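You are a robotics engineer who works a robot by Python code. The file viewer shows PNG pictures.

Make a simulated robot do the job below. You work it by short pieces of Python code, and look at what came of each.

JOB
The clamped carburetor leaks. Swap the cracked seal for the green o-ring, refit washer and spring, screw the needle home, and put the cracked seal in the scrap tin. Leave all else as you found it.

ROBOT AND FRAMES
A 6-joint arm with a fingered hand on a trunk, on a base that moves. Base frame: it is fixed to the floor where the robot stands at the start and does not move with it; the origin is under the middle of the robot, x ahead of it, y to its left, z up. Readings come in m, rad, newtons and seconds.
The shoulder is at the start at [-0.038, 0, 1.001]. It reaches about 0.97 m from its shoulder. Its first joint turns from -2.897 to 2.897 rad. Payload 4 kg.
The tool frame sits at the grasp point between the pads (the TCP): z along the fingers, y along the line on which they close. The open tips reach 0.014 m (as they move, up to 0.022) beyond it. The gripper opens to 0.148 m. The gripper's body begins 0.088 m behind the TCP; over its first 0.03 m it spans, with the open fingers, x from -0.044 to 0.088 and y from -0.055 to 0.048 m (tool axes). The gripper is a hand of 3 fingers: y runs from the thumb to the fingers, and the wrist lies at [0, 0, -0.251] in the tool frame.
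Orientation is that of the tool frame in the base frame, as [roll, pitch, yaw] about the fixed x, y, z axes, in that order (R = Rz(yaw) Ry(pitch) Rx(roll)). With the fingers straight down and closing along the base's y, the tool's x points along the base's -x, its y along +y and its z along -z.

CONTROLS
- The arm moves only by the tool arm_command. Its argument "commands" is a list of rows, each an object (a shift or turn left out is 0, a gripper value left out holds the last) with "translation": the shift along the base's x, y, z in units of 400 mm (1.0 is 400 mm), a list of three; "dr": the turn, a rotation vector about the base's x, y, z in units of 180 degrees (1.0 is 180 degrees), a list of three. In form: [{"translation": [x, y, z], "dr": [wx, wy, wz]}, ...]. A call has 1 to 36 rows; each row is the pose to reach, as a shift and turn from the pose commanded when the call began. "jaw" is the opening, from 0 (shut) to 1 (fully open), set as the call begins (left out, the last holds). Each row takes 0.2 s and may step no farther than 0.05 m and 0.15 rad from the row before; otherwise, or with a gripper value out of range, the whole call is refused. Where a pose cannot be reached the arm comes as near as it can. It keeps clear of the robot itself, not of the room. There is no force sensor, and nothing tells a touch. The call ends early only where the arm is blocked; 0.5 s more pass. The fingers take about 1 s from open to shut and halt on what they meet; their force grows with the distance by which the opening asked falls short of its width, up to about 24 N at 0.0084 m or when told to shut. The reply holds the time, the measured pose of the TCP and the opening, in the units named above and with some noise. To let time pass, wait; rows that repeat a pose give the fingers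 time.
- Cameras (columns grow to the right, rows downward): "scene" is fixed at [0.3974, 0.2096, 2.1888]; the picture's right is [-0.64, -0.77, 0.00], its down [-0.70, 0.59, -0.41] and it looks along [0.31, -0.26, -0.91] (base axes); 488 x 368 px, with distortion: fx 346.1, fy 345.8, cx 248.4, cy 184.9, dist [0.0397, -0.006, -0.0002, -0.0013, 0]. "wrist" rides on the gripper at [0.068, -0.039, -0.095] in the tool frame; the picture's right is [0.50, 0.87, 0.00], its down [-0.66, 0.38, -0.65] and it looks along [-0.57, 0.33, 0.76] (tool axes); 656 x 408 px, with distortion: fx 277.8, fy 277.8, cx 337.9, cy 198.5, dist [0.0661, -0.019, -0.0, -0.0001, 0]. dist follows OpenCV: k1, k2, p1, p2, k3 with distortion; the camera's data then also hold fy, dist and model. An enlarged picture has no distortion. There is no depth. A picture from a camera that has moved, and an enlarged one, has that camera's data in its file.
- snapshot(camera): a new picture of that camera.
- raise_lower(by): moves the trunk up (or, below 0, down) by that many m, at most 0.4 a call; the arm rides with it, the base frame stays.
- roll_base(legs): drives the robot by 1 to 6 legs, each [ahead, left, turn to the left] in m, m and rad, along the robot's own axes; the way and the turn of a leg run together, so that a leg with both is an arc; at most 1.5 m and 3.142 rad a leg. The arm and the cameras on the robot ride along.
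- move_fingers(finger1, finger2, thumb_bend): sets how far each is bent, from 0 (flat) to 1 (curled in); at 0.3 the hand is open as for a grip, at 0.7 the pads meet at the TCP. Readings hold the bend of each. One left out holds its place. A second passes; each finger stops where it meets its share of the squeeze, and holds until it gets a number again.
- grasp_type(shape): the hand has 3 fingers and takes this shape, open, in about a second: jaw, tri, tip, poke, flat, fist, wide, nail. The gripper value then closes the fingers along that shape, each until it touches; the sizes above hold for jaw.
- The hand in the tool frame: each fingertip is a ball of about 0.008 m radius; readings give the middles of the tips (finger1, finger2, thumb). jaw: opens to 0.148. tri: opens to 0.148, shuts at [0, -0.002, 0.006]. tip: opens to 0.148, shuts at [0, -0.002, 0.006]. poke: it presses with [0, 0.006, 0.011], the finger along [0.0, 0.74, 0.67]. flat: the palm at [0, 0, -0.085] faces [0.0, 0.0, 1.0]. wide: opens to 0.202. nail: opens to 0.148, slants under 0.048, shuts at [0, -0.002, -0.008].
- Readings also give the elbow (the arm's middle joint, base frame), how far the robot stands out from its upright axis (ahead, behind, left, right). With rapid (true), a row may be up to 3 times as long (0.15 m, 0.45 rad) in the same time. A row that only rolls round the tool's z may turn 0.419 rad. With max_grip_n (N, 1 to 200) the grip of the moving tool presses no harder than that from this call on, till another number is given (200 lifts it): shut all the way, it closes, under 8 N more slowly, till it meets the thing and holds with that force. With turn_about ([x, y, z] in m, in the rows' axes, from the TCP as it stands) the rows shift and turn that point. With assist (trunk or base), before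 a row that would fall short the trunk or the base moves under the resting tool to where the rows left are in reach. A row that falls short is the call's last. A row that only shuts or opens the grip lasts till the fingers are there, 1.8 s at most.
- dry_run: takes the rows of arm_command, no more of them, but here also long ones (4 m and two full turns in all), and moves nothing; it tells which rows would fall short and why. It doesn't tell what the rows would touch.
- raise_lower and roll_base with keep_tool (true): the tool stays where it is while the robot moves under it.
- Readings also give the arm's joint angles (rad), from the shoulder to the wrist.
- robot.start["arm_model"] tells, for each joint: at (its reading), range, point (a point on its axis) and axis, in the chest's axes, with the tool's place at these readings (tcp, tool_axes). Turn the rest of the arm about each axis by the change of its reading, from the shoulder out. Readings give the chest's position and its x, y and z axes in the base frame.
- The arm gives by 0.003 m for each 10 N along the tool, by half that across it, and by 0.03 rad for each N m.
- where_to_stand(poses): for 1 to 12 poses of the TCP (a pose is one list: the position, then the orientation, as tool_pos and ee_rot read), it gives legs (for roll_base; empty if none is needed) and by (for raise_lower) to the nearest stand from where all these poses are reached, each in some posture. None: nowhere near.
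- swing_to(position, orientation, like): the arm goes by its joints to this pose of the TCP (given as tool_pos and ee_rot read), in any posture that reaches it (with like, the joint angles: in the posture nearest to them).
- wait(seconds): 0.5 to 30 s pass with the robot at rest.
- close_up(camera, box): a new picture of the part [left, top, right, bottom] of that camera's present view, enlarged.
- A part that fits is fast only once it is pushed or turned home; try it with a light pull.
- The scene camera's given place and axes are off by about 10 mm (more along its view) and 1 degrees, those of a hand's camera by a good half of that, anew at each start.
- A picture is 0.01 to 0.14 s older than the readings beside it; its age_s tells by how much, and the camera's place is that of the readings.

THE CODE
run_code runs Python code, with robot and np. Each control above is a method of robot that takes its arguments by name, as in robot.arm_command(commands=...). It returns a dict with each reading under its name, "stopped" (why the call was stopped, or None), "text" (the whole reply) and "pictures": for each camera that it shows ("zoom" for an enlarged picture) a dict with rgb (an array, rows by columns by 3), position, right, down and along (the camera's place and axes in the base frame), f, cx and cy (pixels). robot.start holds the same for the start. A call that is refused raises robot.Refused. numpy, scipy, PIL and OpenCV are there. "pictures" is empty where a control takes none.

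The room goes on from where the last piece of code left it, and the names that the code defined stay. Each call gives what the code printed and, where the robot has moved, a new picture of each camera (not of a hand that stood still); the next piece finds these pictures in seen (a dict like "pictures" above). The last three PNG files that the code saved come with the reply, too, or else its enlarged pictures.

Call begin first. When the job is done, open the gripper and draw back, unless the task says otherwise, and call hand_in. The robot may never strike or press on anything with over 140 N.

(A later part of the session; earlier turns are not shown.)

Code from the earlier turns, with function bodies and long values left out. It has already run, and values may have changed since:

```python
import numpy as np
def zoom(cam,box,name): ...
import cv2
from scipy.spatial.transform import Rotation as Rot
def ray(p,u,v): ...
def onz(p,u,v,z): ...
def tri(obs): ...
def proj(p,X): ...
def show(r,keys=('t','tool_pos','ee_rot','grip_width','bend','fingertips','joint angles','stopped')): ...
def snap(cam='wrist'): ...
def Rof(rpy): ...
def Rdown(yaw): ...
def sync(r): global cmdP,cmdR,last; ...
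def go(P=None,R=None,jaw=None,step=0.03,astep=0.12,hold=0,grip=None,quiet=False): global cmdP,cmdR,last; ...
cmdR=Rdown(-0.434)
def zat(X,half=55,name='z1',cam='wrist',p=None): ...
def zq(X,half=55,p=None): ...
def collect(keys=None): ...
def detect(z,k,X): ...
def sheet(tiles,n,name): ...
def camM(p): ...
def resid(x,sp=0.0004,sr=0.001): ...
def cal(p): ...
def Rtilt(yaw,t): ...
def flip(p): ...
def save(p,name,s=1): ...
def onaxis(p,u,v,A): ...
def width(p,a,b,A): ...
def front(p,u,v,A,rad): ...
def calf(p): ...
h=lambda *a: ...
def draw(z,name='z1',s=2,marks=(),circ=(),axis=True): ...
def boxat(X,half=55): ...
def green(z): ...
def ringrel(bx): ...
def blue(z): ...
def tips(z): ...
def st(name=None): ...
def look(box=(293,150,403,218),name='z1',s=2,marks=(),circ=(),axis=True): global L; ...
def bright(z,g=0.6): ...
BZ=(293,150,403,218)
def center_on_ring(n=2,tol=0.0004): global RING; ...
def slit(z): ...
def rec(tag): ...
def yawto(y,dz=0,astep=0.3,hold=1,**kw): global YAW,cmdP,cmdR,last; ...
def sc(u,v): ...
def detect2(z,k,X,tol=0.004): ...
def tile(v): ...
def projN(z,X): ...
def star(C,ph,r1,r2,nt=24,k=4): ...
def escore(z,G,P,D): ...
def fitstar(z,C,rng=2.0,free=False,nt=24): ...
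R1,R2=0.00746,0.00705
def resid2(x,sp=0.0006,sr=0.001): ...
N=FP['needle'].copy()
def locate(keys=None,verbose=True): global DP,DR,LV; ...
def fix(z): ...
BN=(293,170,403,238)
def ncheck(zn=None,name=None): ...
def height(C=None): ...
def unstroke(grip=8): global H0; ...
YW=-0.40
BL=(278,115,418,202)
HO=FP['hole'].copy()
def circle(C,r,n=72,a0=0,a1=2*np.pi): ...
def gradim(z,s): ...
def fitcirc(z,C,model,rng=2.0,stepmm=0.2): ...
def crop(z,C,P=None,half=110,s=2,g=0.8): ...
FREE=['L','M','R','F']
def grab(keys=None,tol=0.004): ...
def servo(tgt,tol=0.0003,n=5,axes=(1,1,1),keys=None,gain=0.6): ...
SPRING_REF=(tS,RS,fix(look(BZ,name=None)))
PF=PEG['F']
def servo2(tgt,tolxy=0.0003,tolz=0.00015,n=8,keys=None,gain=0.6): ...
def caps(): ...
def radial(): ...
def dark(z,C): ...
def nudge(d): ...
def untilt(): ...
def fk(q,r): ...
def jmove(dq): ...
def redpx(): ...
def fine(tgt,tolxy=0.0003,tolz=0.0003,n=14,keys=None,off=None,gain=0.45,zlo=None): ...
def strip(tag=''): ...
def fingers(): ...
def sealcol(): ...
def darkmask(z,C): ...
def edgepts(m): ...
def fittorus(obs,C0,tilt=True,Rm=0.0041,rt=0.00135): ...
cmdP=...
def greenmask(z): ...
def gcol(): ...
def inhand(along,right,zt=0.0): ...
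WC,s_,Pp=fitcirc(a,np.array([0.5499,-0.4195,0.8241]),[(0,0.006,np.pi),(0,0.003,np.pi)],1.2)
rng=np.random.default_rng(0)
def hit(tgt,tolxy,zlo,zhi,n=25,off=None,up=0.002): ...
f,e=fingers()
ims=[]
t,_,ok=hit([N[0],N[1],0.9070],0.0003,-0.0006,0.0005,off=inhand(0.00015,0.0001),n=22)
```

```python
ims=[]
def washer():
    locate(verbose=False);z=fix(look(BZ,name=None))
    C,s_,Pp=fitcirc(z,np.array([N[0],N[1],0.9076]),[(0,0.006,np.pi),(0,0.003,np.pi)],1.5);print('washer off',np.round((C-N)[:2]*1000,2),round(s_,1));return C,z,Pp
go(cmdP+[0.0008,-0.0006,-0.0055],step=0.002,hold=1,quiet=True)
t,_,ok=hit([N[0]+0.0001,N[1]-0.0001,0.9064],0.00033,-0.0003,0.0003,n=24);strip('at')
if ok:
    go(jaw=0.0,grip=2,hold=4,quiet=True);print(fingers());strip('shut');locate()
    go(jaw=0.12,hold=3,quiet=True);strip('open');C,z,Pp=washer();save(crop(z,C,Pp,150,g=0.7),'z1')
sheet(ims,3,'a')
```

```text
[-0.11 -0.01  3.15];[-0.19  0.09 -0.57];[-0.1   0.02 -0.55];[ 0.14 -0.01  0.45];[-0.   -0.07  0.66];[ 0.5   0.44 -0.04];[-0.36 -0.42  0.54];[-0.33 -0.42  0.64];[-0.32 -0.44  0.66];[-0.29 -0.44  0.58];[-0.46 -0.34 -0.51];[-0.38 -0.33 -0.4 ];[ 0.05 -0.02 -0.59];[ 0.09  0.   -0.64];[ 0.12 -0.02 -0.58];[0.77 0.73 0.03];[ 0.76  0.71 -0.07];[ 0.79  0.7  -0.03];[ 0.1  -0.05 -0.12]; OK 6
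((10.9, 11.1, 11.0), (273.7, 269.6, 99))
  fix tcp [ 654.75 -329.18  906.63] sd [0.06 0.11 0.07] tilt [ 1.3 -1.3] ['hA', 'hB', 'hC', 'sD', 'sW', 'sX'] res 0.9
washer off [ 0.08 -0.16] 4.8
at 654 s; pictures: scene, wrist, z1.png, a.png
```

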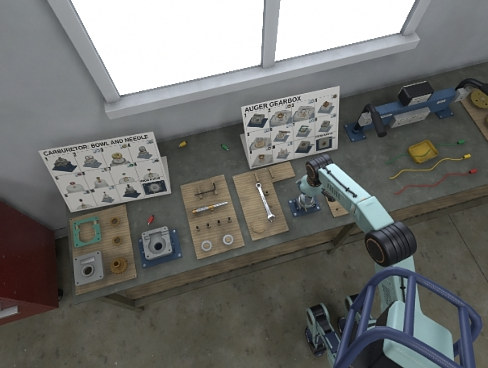

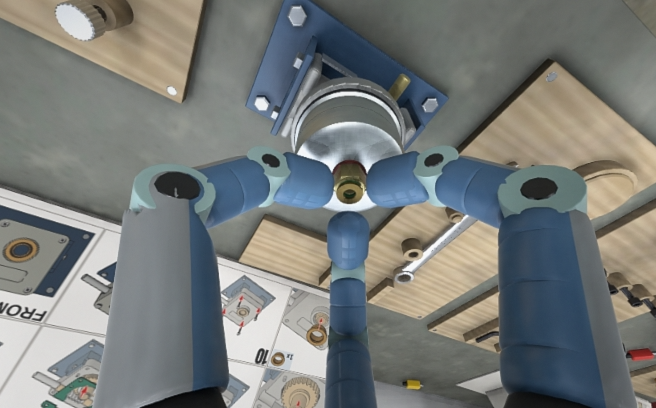

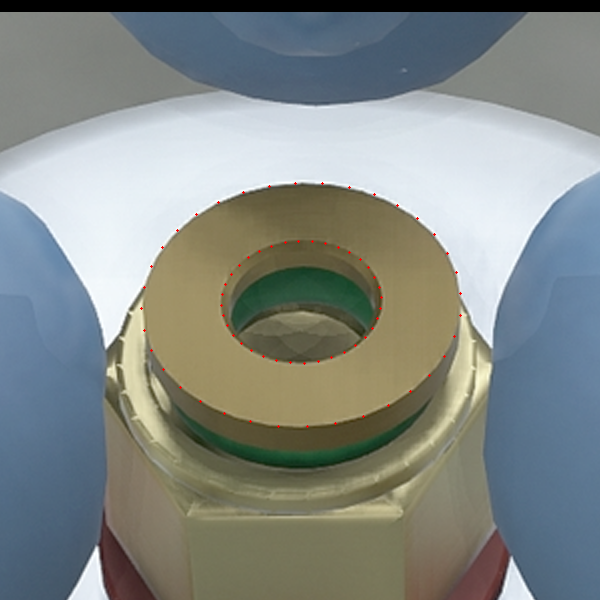

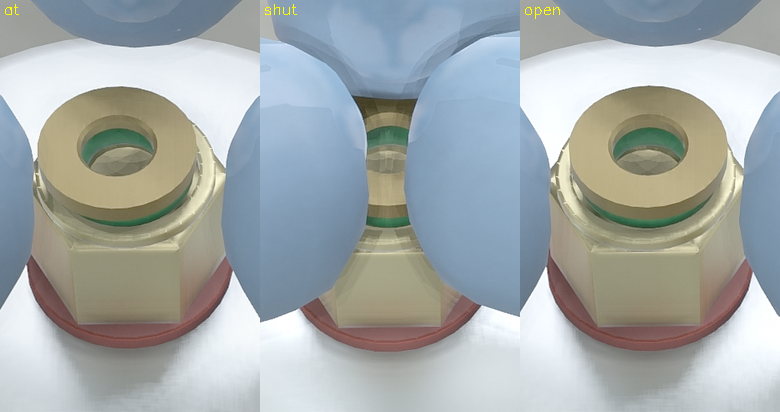

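```python
go(cmdP+[0,0,0.03],step=0.005,quiet=True)
go([PF[0]+0.0003,PF[1]-0.0004,0.935],jaw=0.12,quiet=True);go([cmdP[0],cmdP[1],0.845],step=0.02,hold=2,quiet=True)
locate();z=fix(look((293,135,403,203),name=None));draw(bright(z,0.8),'z1',circ=[(PF+[0,0,0.0003],0.0042),(PF+[0,0,0.0112],0.0042)])
go(cmdP-[0,0,0.015],step=0.004,hold=1,quiet=True)
t,_,ok=hit([PF[0]-0.0002,PF[1]-0.0001,0.8260],0.0006,-0.0005,0.0005,n=12)
z=fix(look(BZ,name=None));draw(bright(z,0.8),'z2',circ=[(PF+[0,0,0.0003],0.0042),(PF+[0,0,0.0112],0.0042)]);
```

```text
fix tcp [ 599.16 -532.79  845.12] sd [0.08 0.18 0.28] tilt [ 0.5 -0.2] ['pM', 'pL'] res 0.3
[0.15 1.28 3.67];[-0.04 -0.59  0.92];[-0.17 -0.47  1.16];[ 0.59  0.23 -0.3 ];[ 0.46 -1.   -0.4 ];[ 0.49 -0.58 -0.21];[ 0.48 -0.44  0.68];[-0.11  0.26 -0.23]; OK 2
at 666 s; pictures: scene, wrist, z1.png, z2.png
```

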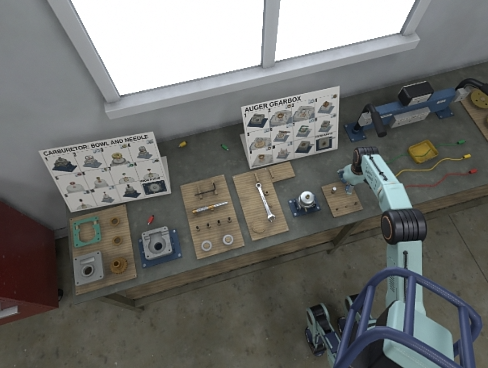

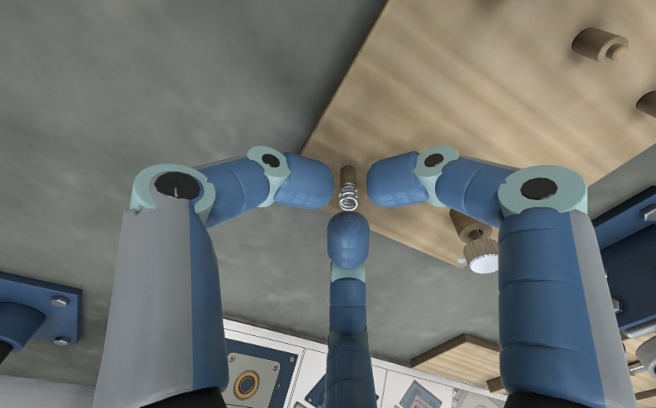

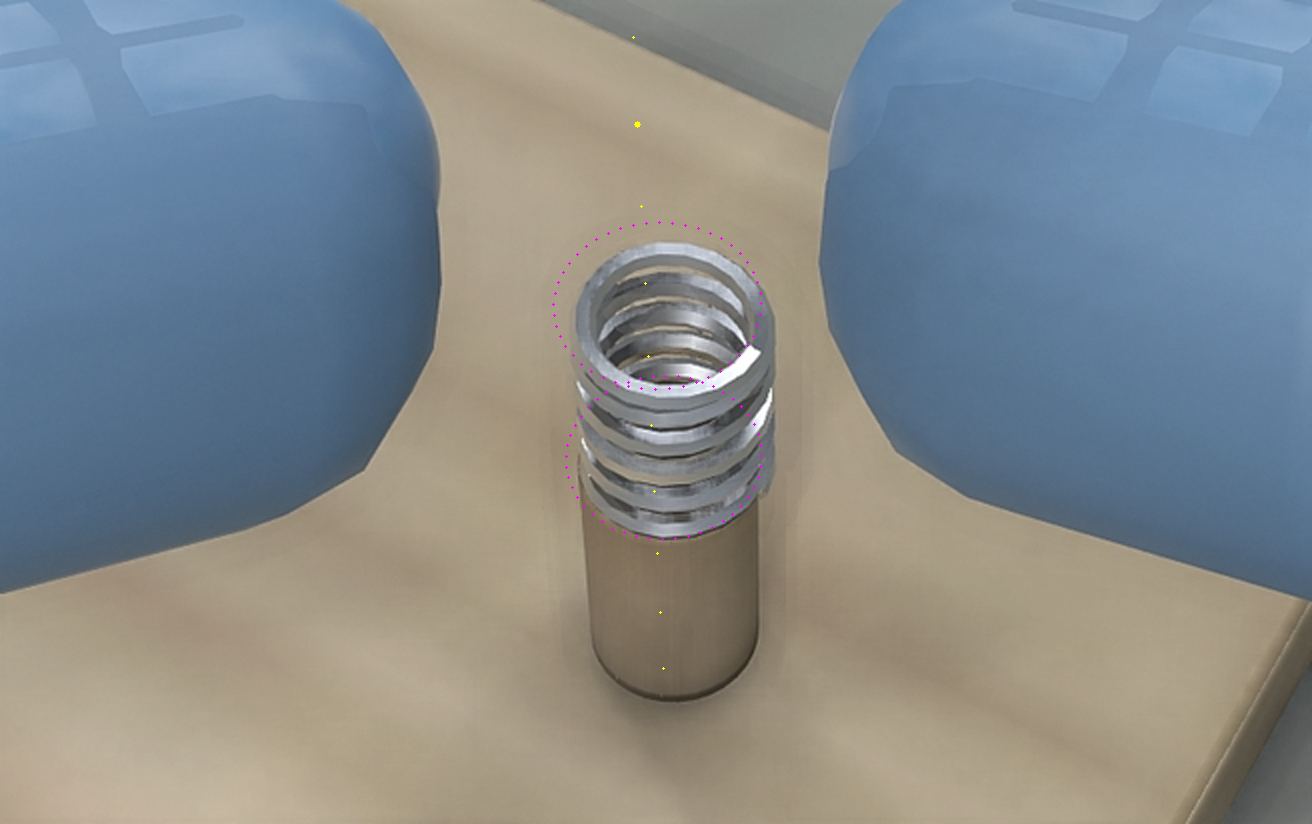

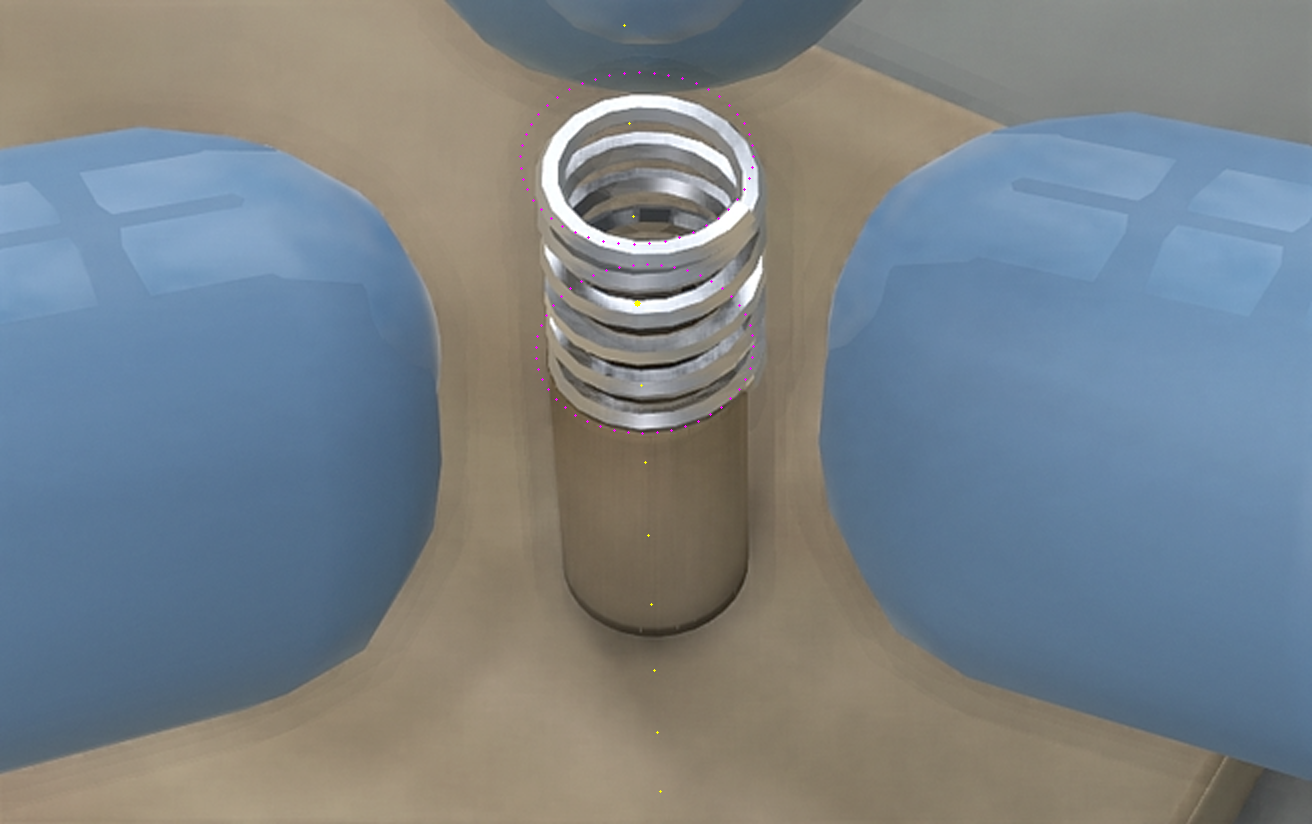

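```python
ims=[]
go(jaw=0.0,grip=3,hold=4,quiet=True);print(fingers());strip('shut')
go(cmdP+[0,0,0.007],step=0.001,hold=1,quiet=True);f,e=fingers();print(f,e);strip('up');FREE.append('F')
if f is not None and np.mean(f[:2])>10.2:
    go([cmdP[0],cmdP[1],0.93],step=0.015,quiet=True)
    go([N[0],N[1],0.93],step=0.015,quiet=True);go([N[0],N[1],0.921],step=0.004,hold=1,quiet=True);print(fingers());locate()
    zh=fix(look(BZ,name=None));strip('over');draw(bright(zh,0.7),'z1');draw(bright(SPRING_REF[2],0.7),'z2')
sheet(ims,3,'a')
```

```text
((10.4, 11.3, 13.9), (268.3, 271.1, 74))
(10.6, 11.2, 13.7) (269.2, 270.9, 76)
((10.6, 11.4, 13.3), (267.8, 269.7, 79))
  fix tcp [ 654.74 -329.27  920.19] sd [0.07 0.14 0.08] tilt [0.6 0.7] ['hA', 'hB', 'hC', 'sD', 'sW', 'sX'] res 1.2
at 676 s; pictures: scene, wrist, z1.png, z2.png, a.png
```

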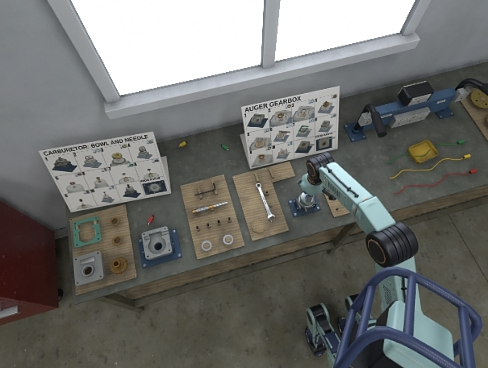

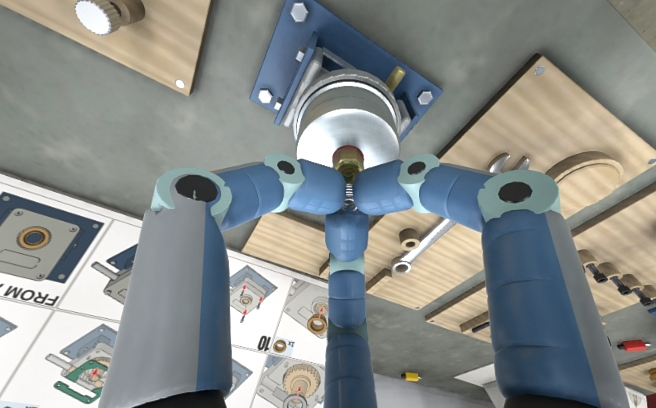

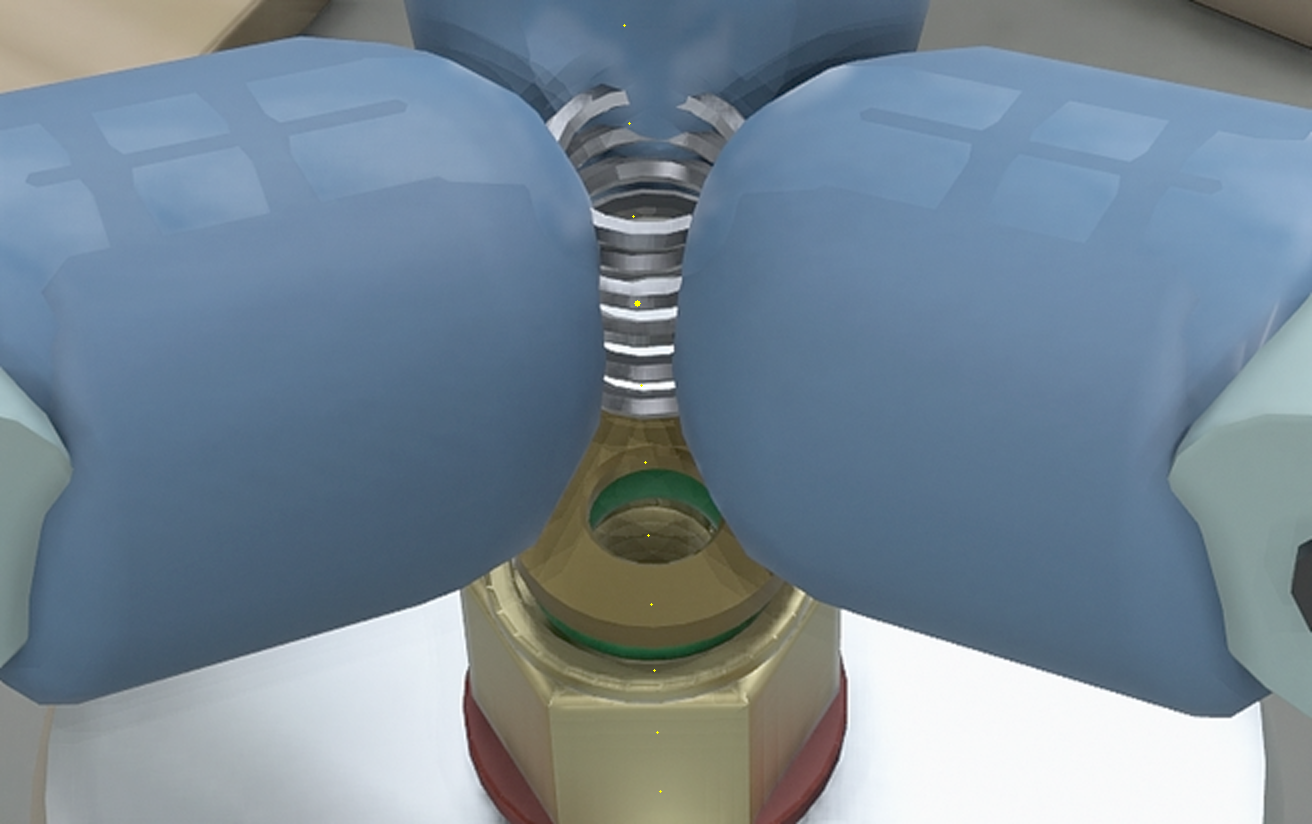

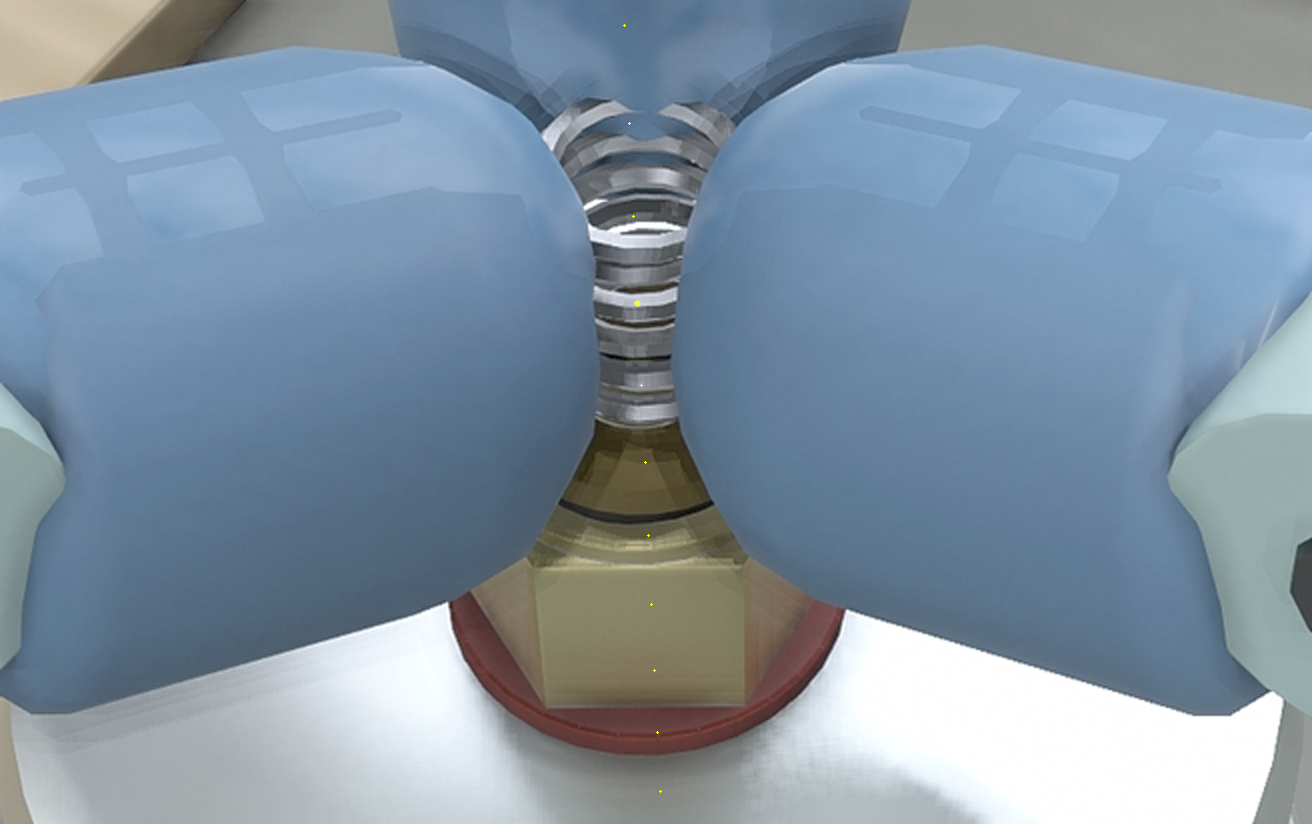

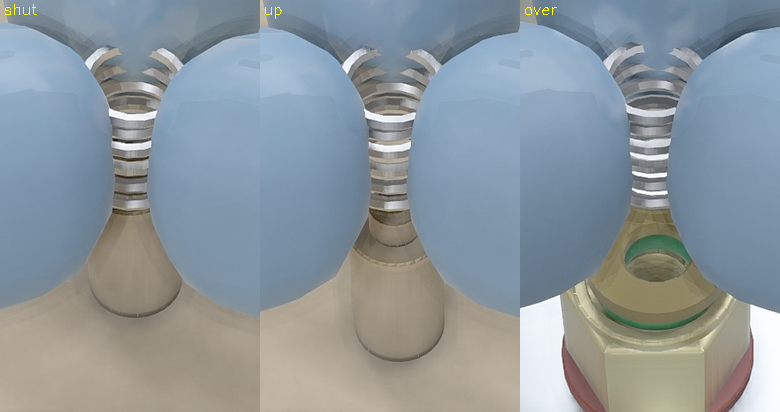

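```python
ims=[]
go(cmdP+[0,0.0003,-0.007],step=0.003,hold=1,quiet=True)
t,_,ok=hit([N[0],N[1],0.9110],0.00035,-0.0006,0.0004,off=inhand(0.0001,0.0003),n=24);print(fingers());strip('at')
if ok:
    go(jaw=0.13,hold=3,quiet=True);strip('open');locate()
    go(cmdP+[0,0,0.018],step=0.003,hold=1,quiet=True)
    for i,y in enumerate((-2.0,YW)):
        yawto(y,hold=2);locate();z=fix(look((293,135,403,203),name=None))
        draw(bright(z,0.8),f'z{i+1}',circ=[(np.array([N[0],N[1],0.9079]),0.0042),(np.array([N[0],N[1],0.9182]),0.0042),(np.array([N[0],N[1],0.9076]),0.006)],axis=False)
sheet(ims,2,'a')
```

```text
[0.54 0.06 3.16];[-0.83 -0.36  0.3 ];[-0.86 -0.23  0.07];[-0.06  0.57 -0.16];[0.14 0.29 0.01]; OK 6
((10.2, 11.8, 12.4), (270.8, 272.9, 87))
  fix tcp [ 654.47 -328.5   911.04] sd [0.07 0.13 0.07] tilt [ 1.2 -1.4] ['hA', 'hB', 'hC', 'sD', 'sW', 'sX'] res 0.9
  fix tcp [ 654.48 -328.75  928.26] sd [0.15 0.13 0.21] tilt [0.4 1.3] ['hA', 'hD', 'sC', 'sD'] res 0.5
  fix tcp [ 654.17 -329.04  928.82] sd [0.07 0.1  0.08] tilt [-1.1  3.3] ['hA', 'hB', 'hC', 'sD', 'sW', 'sX', 'sZ'] res 0.7
at 687 s; pictures: scene, wrist, z1.png, z2.png, a.png
```

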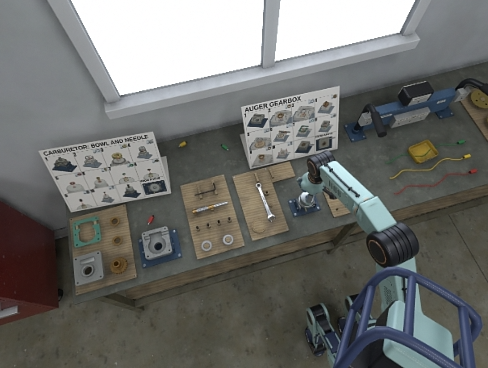

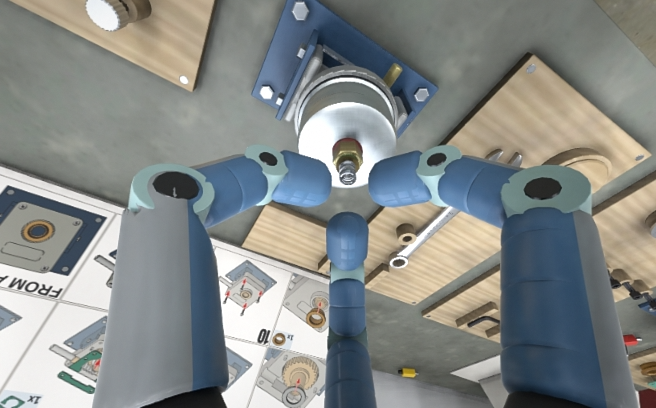

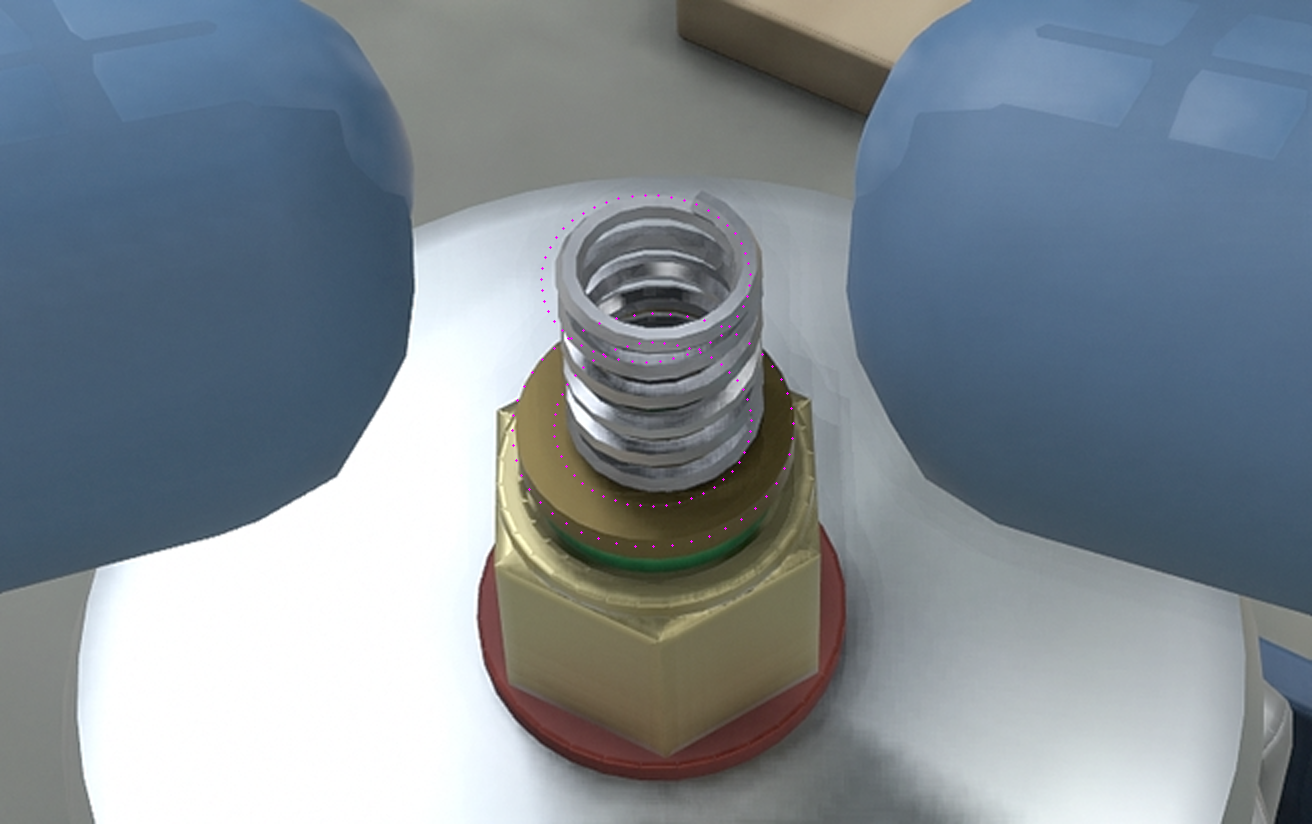

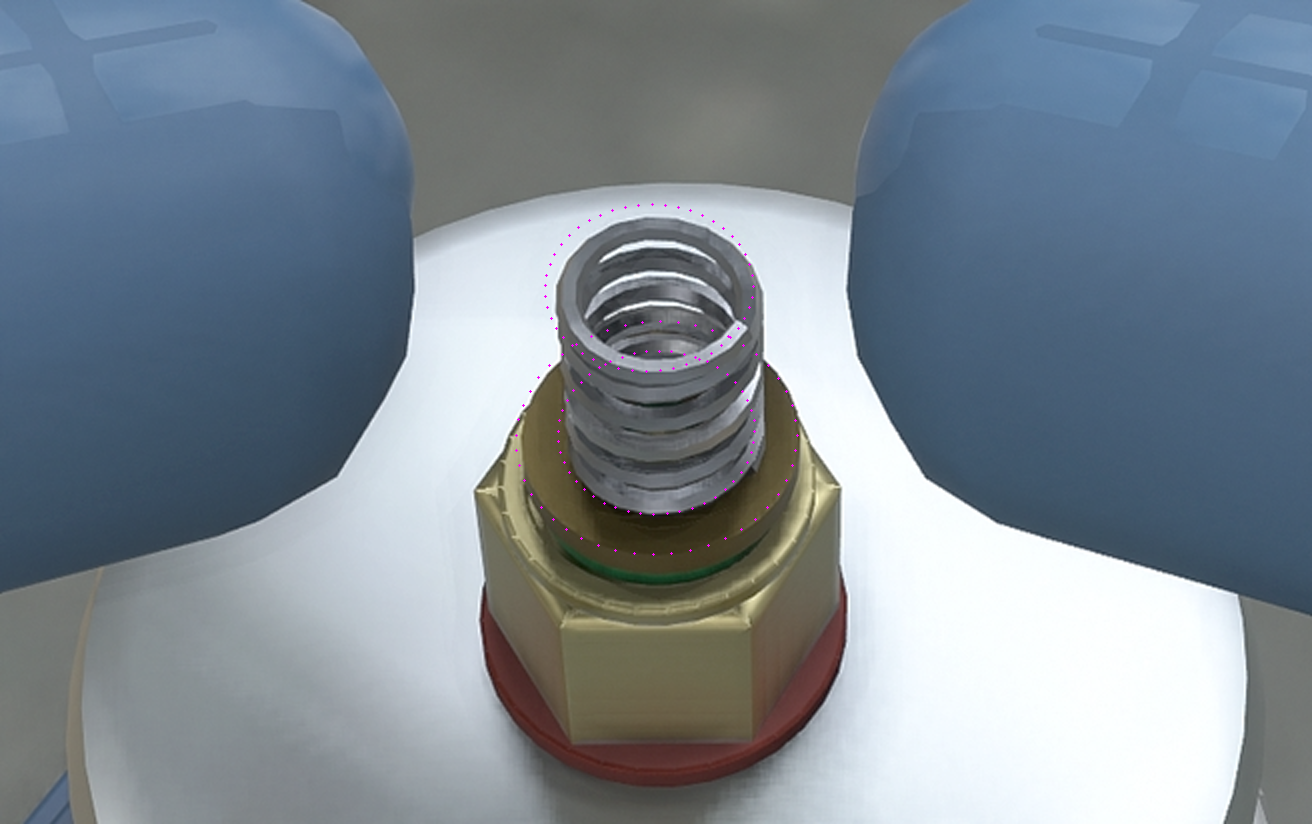

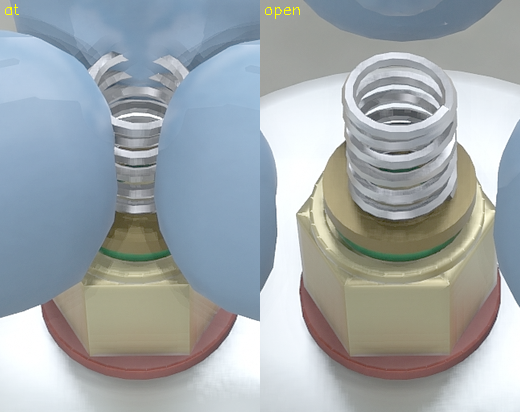

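```python
go(cmdP+[0,0,0.02],step=0.01,quiet=True)
go([HO[0]+0.0003,HO[1],0.945],jaw=0.2,quiet=True);go([cmdP[0],cmdP[1],0.858],step=0.02,hold=2,quiet=True)
NO=[];T=[]
for y in (-2.2,YW):
    yawto(y,hold=2);locate();z=fix(look((293,140,403,208),name=None));C,ph,s_,_=fitstar(z,np.array([HO[0],HO[1],0.8428]),2.0);NO.append((z,C));print(C*1000,s_);T.append(crop(z,C,star(C,ph,R1,R2,k=2)[0],150))
NH,e=tri([(z,*projN(z,C)) for z,C in NO]);print('head',NH*1000,e);sheet(T,2,'a')
```

```text
fix tcp [ 619.43 -465.34  857.93] sd [0.07 0.06 0.08] tilt [0.7 0.2] ['sD', 'pL'] res 0.4
[ 619.0402 -466.2469  842.8   ] 3.2002985395446824
  fix tcp [ 618.24 -464.29  857.71] sd [0.05 0.06 0.06] tilt [-4.  -1.5] ['sC', 'sD', 'pL', 'pF'] res 3.4
[ 619.7413 -465.8263  842.8   ] 4.18568898644373
head [ 619.1377 -465.8494  843.4864] [0.00011368016920840203, 0.00011368016920860028]
at 695 s; pictures: scene, wrist, a.png
```

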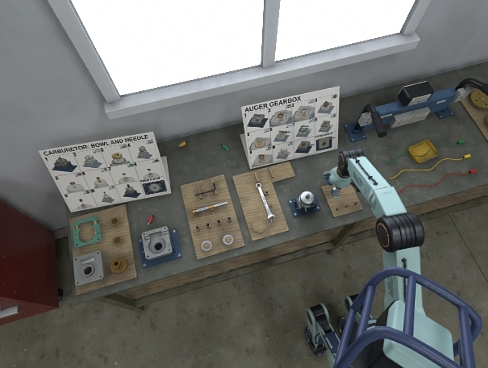

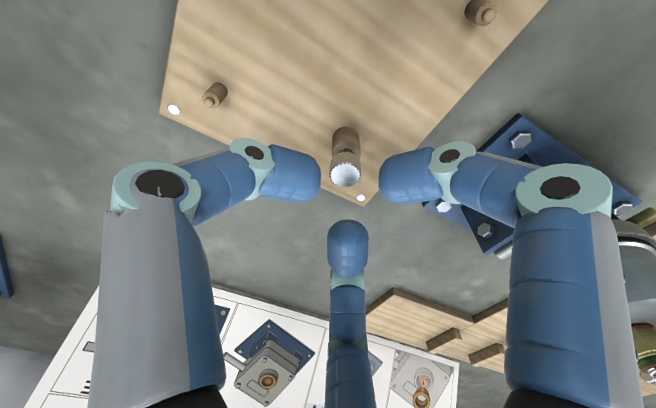

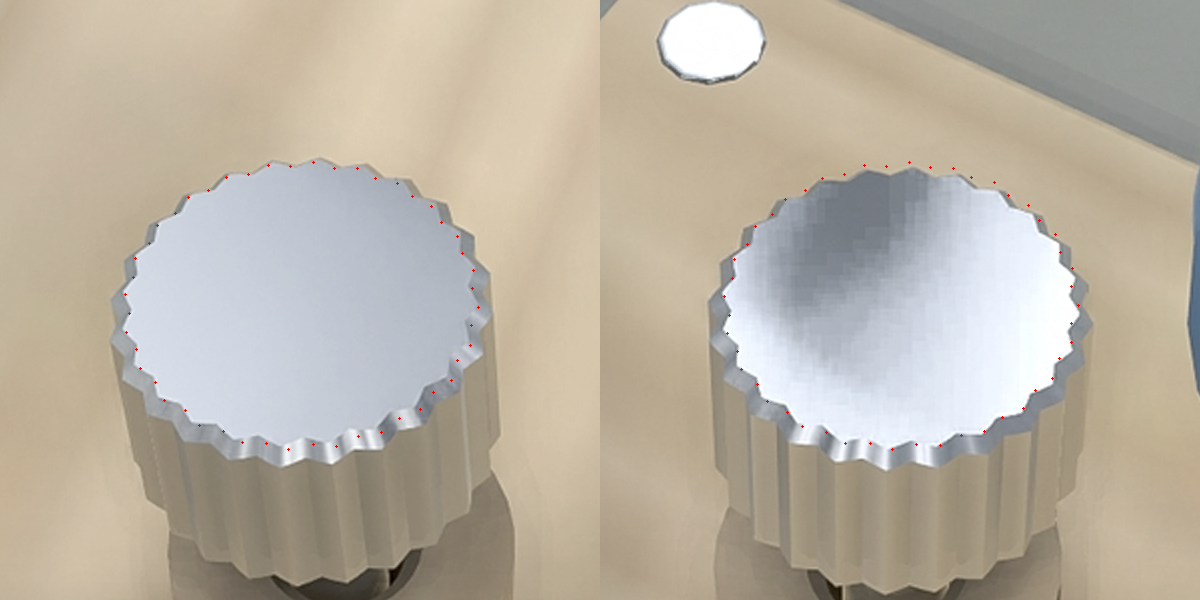

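```python
z=NO[1][0];C,s_,Pp=fitcirc(z,np.array([HO[0],HO[1],0.8248]),[(0,0.0079,1.3)],1.5);print('holder',C*1000,s_)
go(cmdP-[0,0,0.025],step=0.005,hold=1,quiet=True)
t,_,ok=hit([0.6180,-0.4652,0.8299],0.0005,-0.0005,0.0005,n=12)
go(jaw=0.0,grip=6,hold=4,quiet=True);t,_=locate();ims=[];strip('shut')
go(cmdP+[0,0,0.022],step=0.002,hold=1,quiet=True)
go([cmdP[0],cmdP[1],0.95],step=0.02,quiet=True);go([N[0],N[1],0.95],step=0.02,hold=1,quiet=True)
locate();zn=fix(look(BN,name=None));zl=fix(look(BL,name=None))
C,ph,s_,_=fitstar(zn,zn['tcp']+[0,0,0.0133],1.5);print('head in tool',zn['R'].inv().apply(C-zn['tcp'])*1000,projN(zn,C),s_)
draw(zl,'z1',circ=[(np.array([N[0],N[1],0.9182]),0.0042)]);draw(zn,'z2');
```

```text
holder [ 618.2361 -465.1565  824.8   ] 2.495342079469993
[0.08 0.69 3.63];[ 1.07 -0.08 -0.15];[-0.2  -0.17 -0.2 ]; OK 4
  fix tcp [ 617.56 -465.26  829.62] sd [0.03 0.04 0.06] tilt [-2.6 -1.5] ['hC', 'sC', 'pL', 'pF'] res 4.1
  fix tcp [ 654.76 -329.67  950.41] sd [0.09 0.13 0.09] tilt [-3.8 -4.5] ['hB', 'hC', 'sD', 'sW', 'sX', 'sZ'] res 0.8
head in tool [ -1.8422  -1.1743 -13.2968] [340.6865 138.1834] 2.5441171550860693
at 705 s; pictures: scene, wrist, z1.png, z2.png
```

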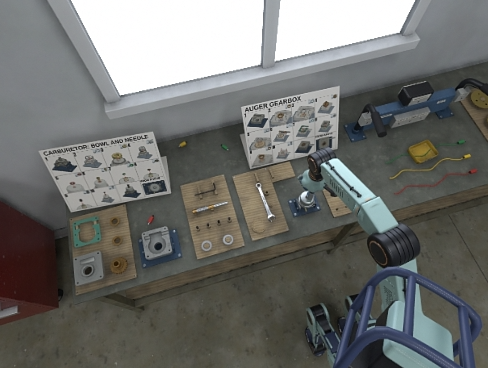

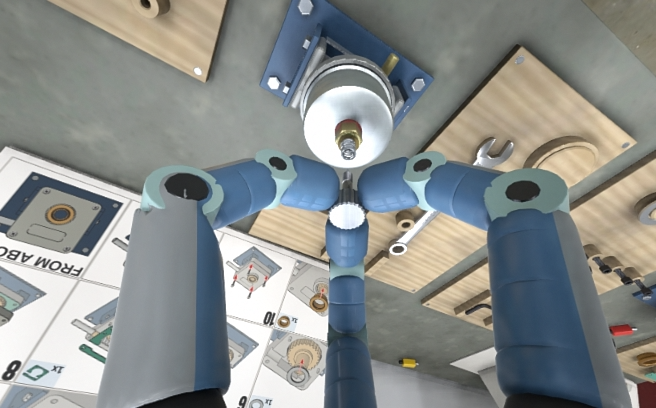

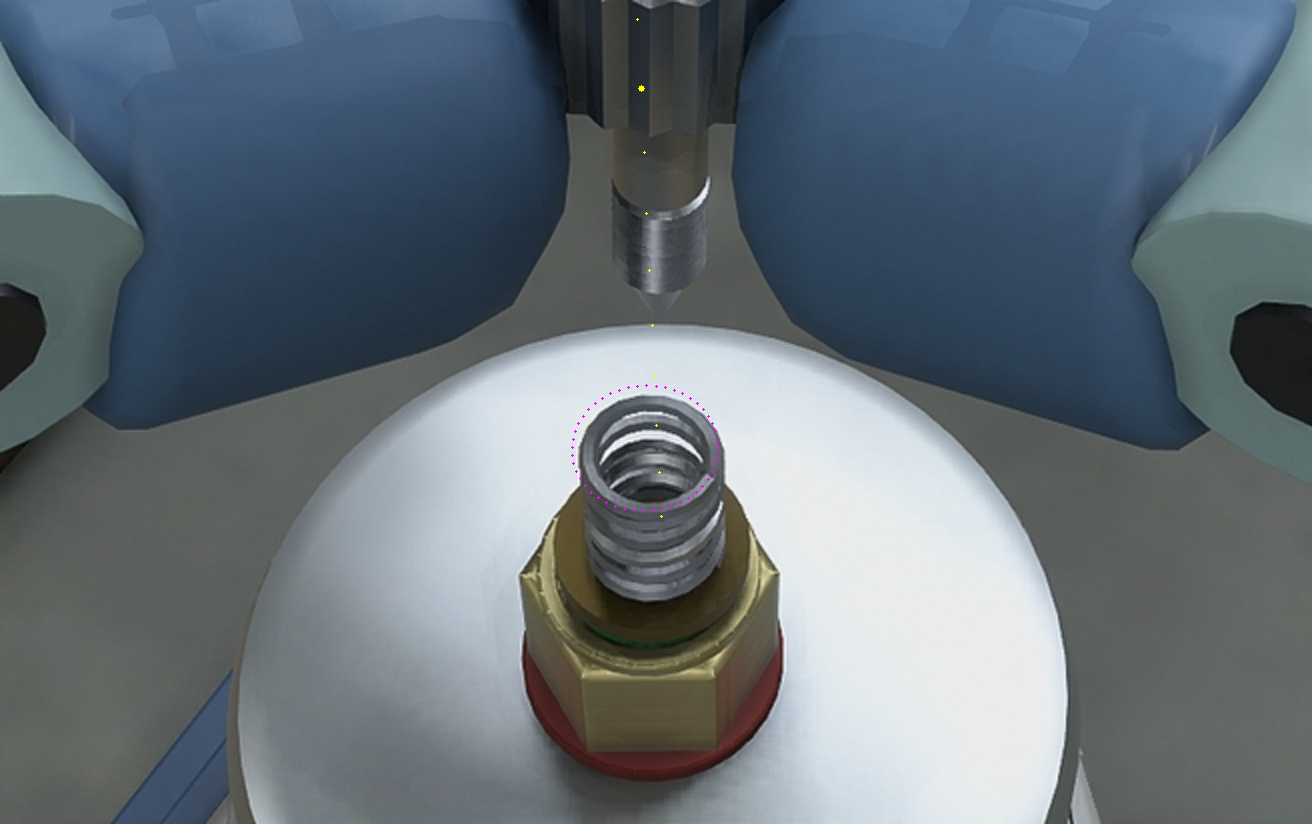

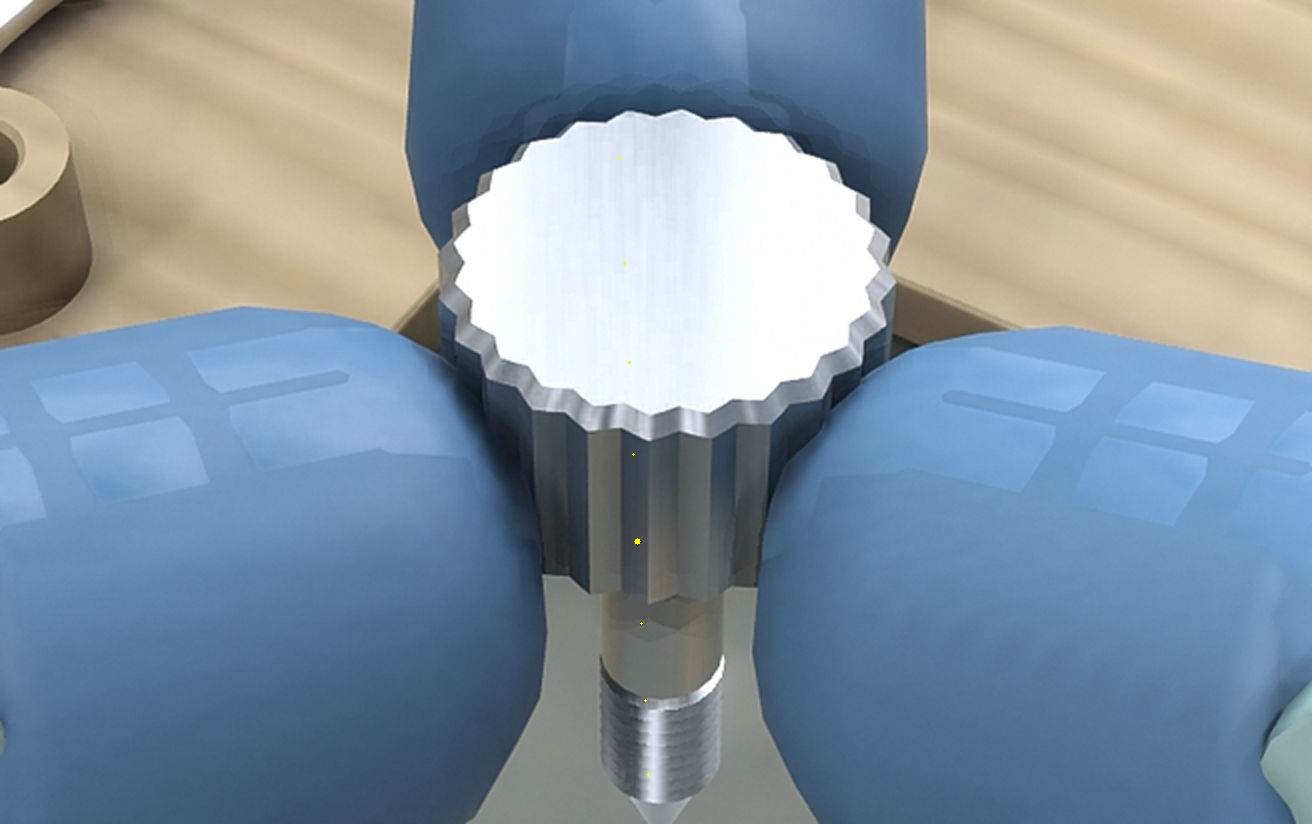

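```python
def needlepose(zn,zl,tippx,zh=0.0139,Ln=0.0346):
    C0=onz(zn,333,131,zn['tcp'][2]+zh);C,ph,s_,_=fitstar(zn,C0,1.0)
    o,r=ray(zl,*tippx);b=(o-C)@r;c=(o-C)@(o-C)-Ln**2;tt=-b+np.sqrt(b*b-c);T=o+r*tt
    Hh=zn['R'].inv().apply(C-zn['tcp']);Tt=zl['R'].inv().apply(T-zl['tcp']);print('head',Hh*1000,'tip',Tt*1000,'score',s_);return Hh,Tt
save(cv2.resize(bright(zl,0.6)['rgb'][110:180,295:365],None,fx=10,fy=10,interpolation=cv2.INTER_CUBIC),'z2')
Hn,Tn=needlepose(zn,zl,(329.3,157.3))
ax=zl['R'].apply(Tn-Hn);ax/=np.linalg.norm(ax);w=np.cross(ax,[0,0,-1]);print('tilt fix deg',np.degrees(w))
q=Rot.from_rotvec(w);tipw=cmdR.apply(Tn)
go(cmdP+tipw-q.apply(tipw),q*cmdR,hold=1,quiet=True)
t,Rt,ok=hit([N[0]-0.0002,N[1]-0.0002,0.9215],0.0004,-0.001,0.001,off=Tn,n=12);print('axis',Rt.apply(Tn-Hn)/0.0346)
z=fix(look(BL,name=None));draw(bright(z,0.8),'z1',marks=[t],axis=False)
```

```text
head [ -1.9779  -0.4492 -13.9011] tip [-1.141   0.2522 20.6817] score 5.575839766678431
tilt fix deg [-1.3502 -1.0403 -0.    ]
[1.87 0.05 7.84];[-0.42  0.24  0.89];[ 0.32 -0.47 -0.1 ];[-0.33  0.15 -0.25]; OK 6
axis [ 0.0022  0.0086 -1.    ]
at 709 s; pictures: scene, wrist, z2.png, z1.png
```

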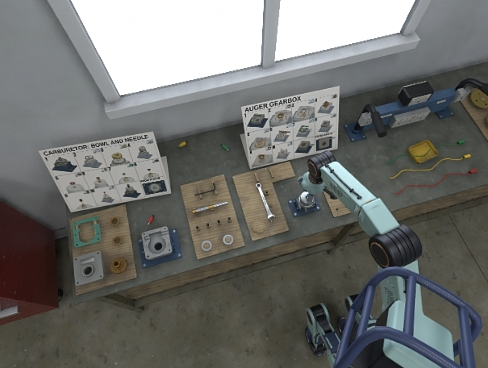

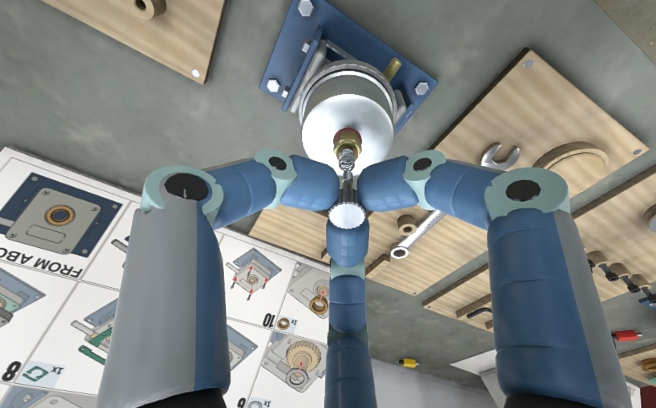

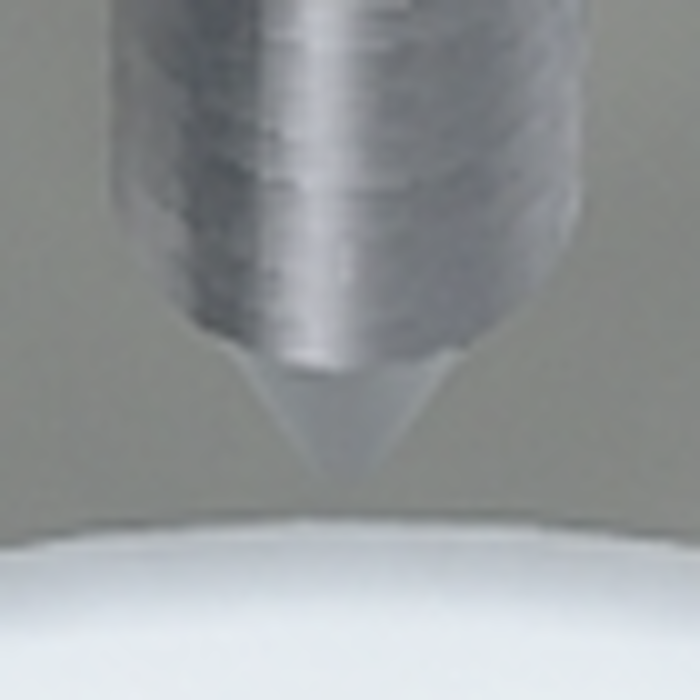

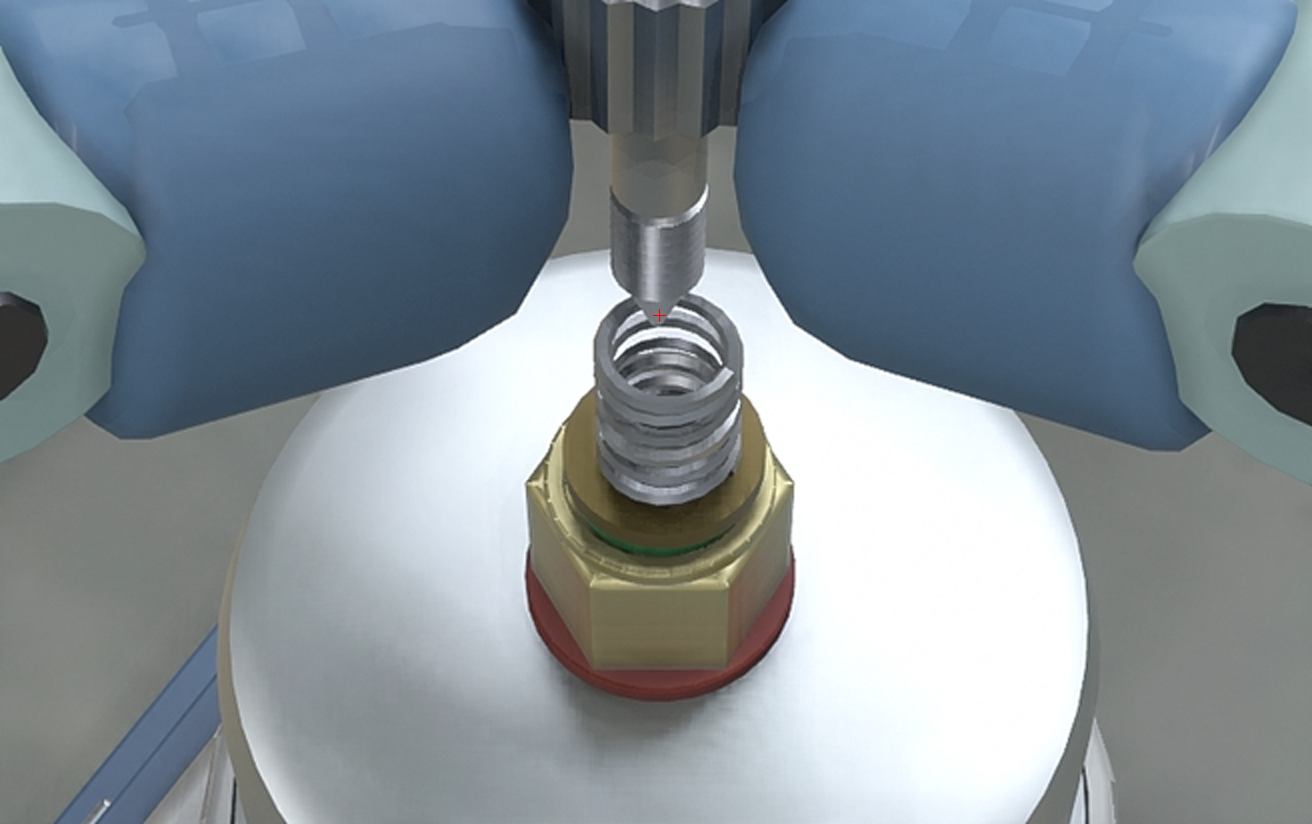

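```python
o,r=ray(z,328.3,161.0);zt=(z['tcp']+z['R'].apply([0,0,0.0210]))[2];T=o+r*(zt-o[2])/r[2];Tn=z['R'].inv().apply(T-z['tcp']);print(Tn*1000)
ims=[];errs=[]
def feed(ztip,xy,gain=0.6):
    t,Rt=locate(verbose=False);t=t+Rt.apply(Tn);d=np.array([xy[0],xy[1],ztip])-t;d[:2]*=gain
    go(cmdP+d,step=0.001,hold=1,quiet=True);t,Rt=locate(verbose=False);t=t+Rt.apply(Tn)
    zz=look(BL,name=None);im=bright(zz,0.8)['rgb'][:,200:460].copy();cv2.putText(im,f'{t[2]*1000:.1f}',(3,14),0,0.5,(255,255,0),1);ims.append(im)
    print('tip',np.round((t-[N[0],N[1],0])*1000,2),'cmd',round(cmdP[2]*1000,1));return t
for zt in (0.9185,0.9165,0.9150,0.9135,0.9120):
    feed(zt,(N[0]-0.0003,N[1]-0.00035))
sheet(ims,5,'a')
```

```text
[-0.8646  0.2198 21.0173]
tip [ -0.64  -0.01 918.7 ] cmd 939.3
tip [ -0.52  -0.12 916.27] cmd 937.1
tip [ -0.54  -0.19 915.16] cmd 935.9
tip [ -0.54  -0.13 913.76] cmd 934.2
tip [ -0.66  -0.08 911.48] cmd 932.4
at 713 s; pictures: scene, wrist, a.png
```

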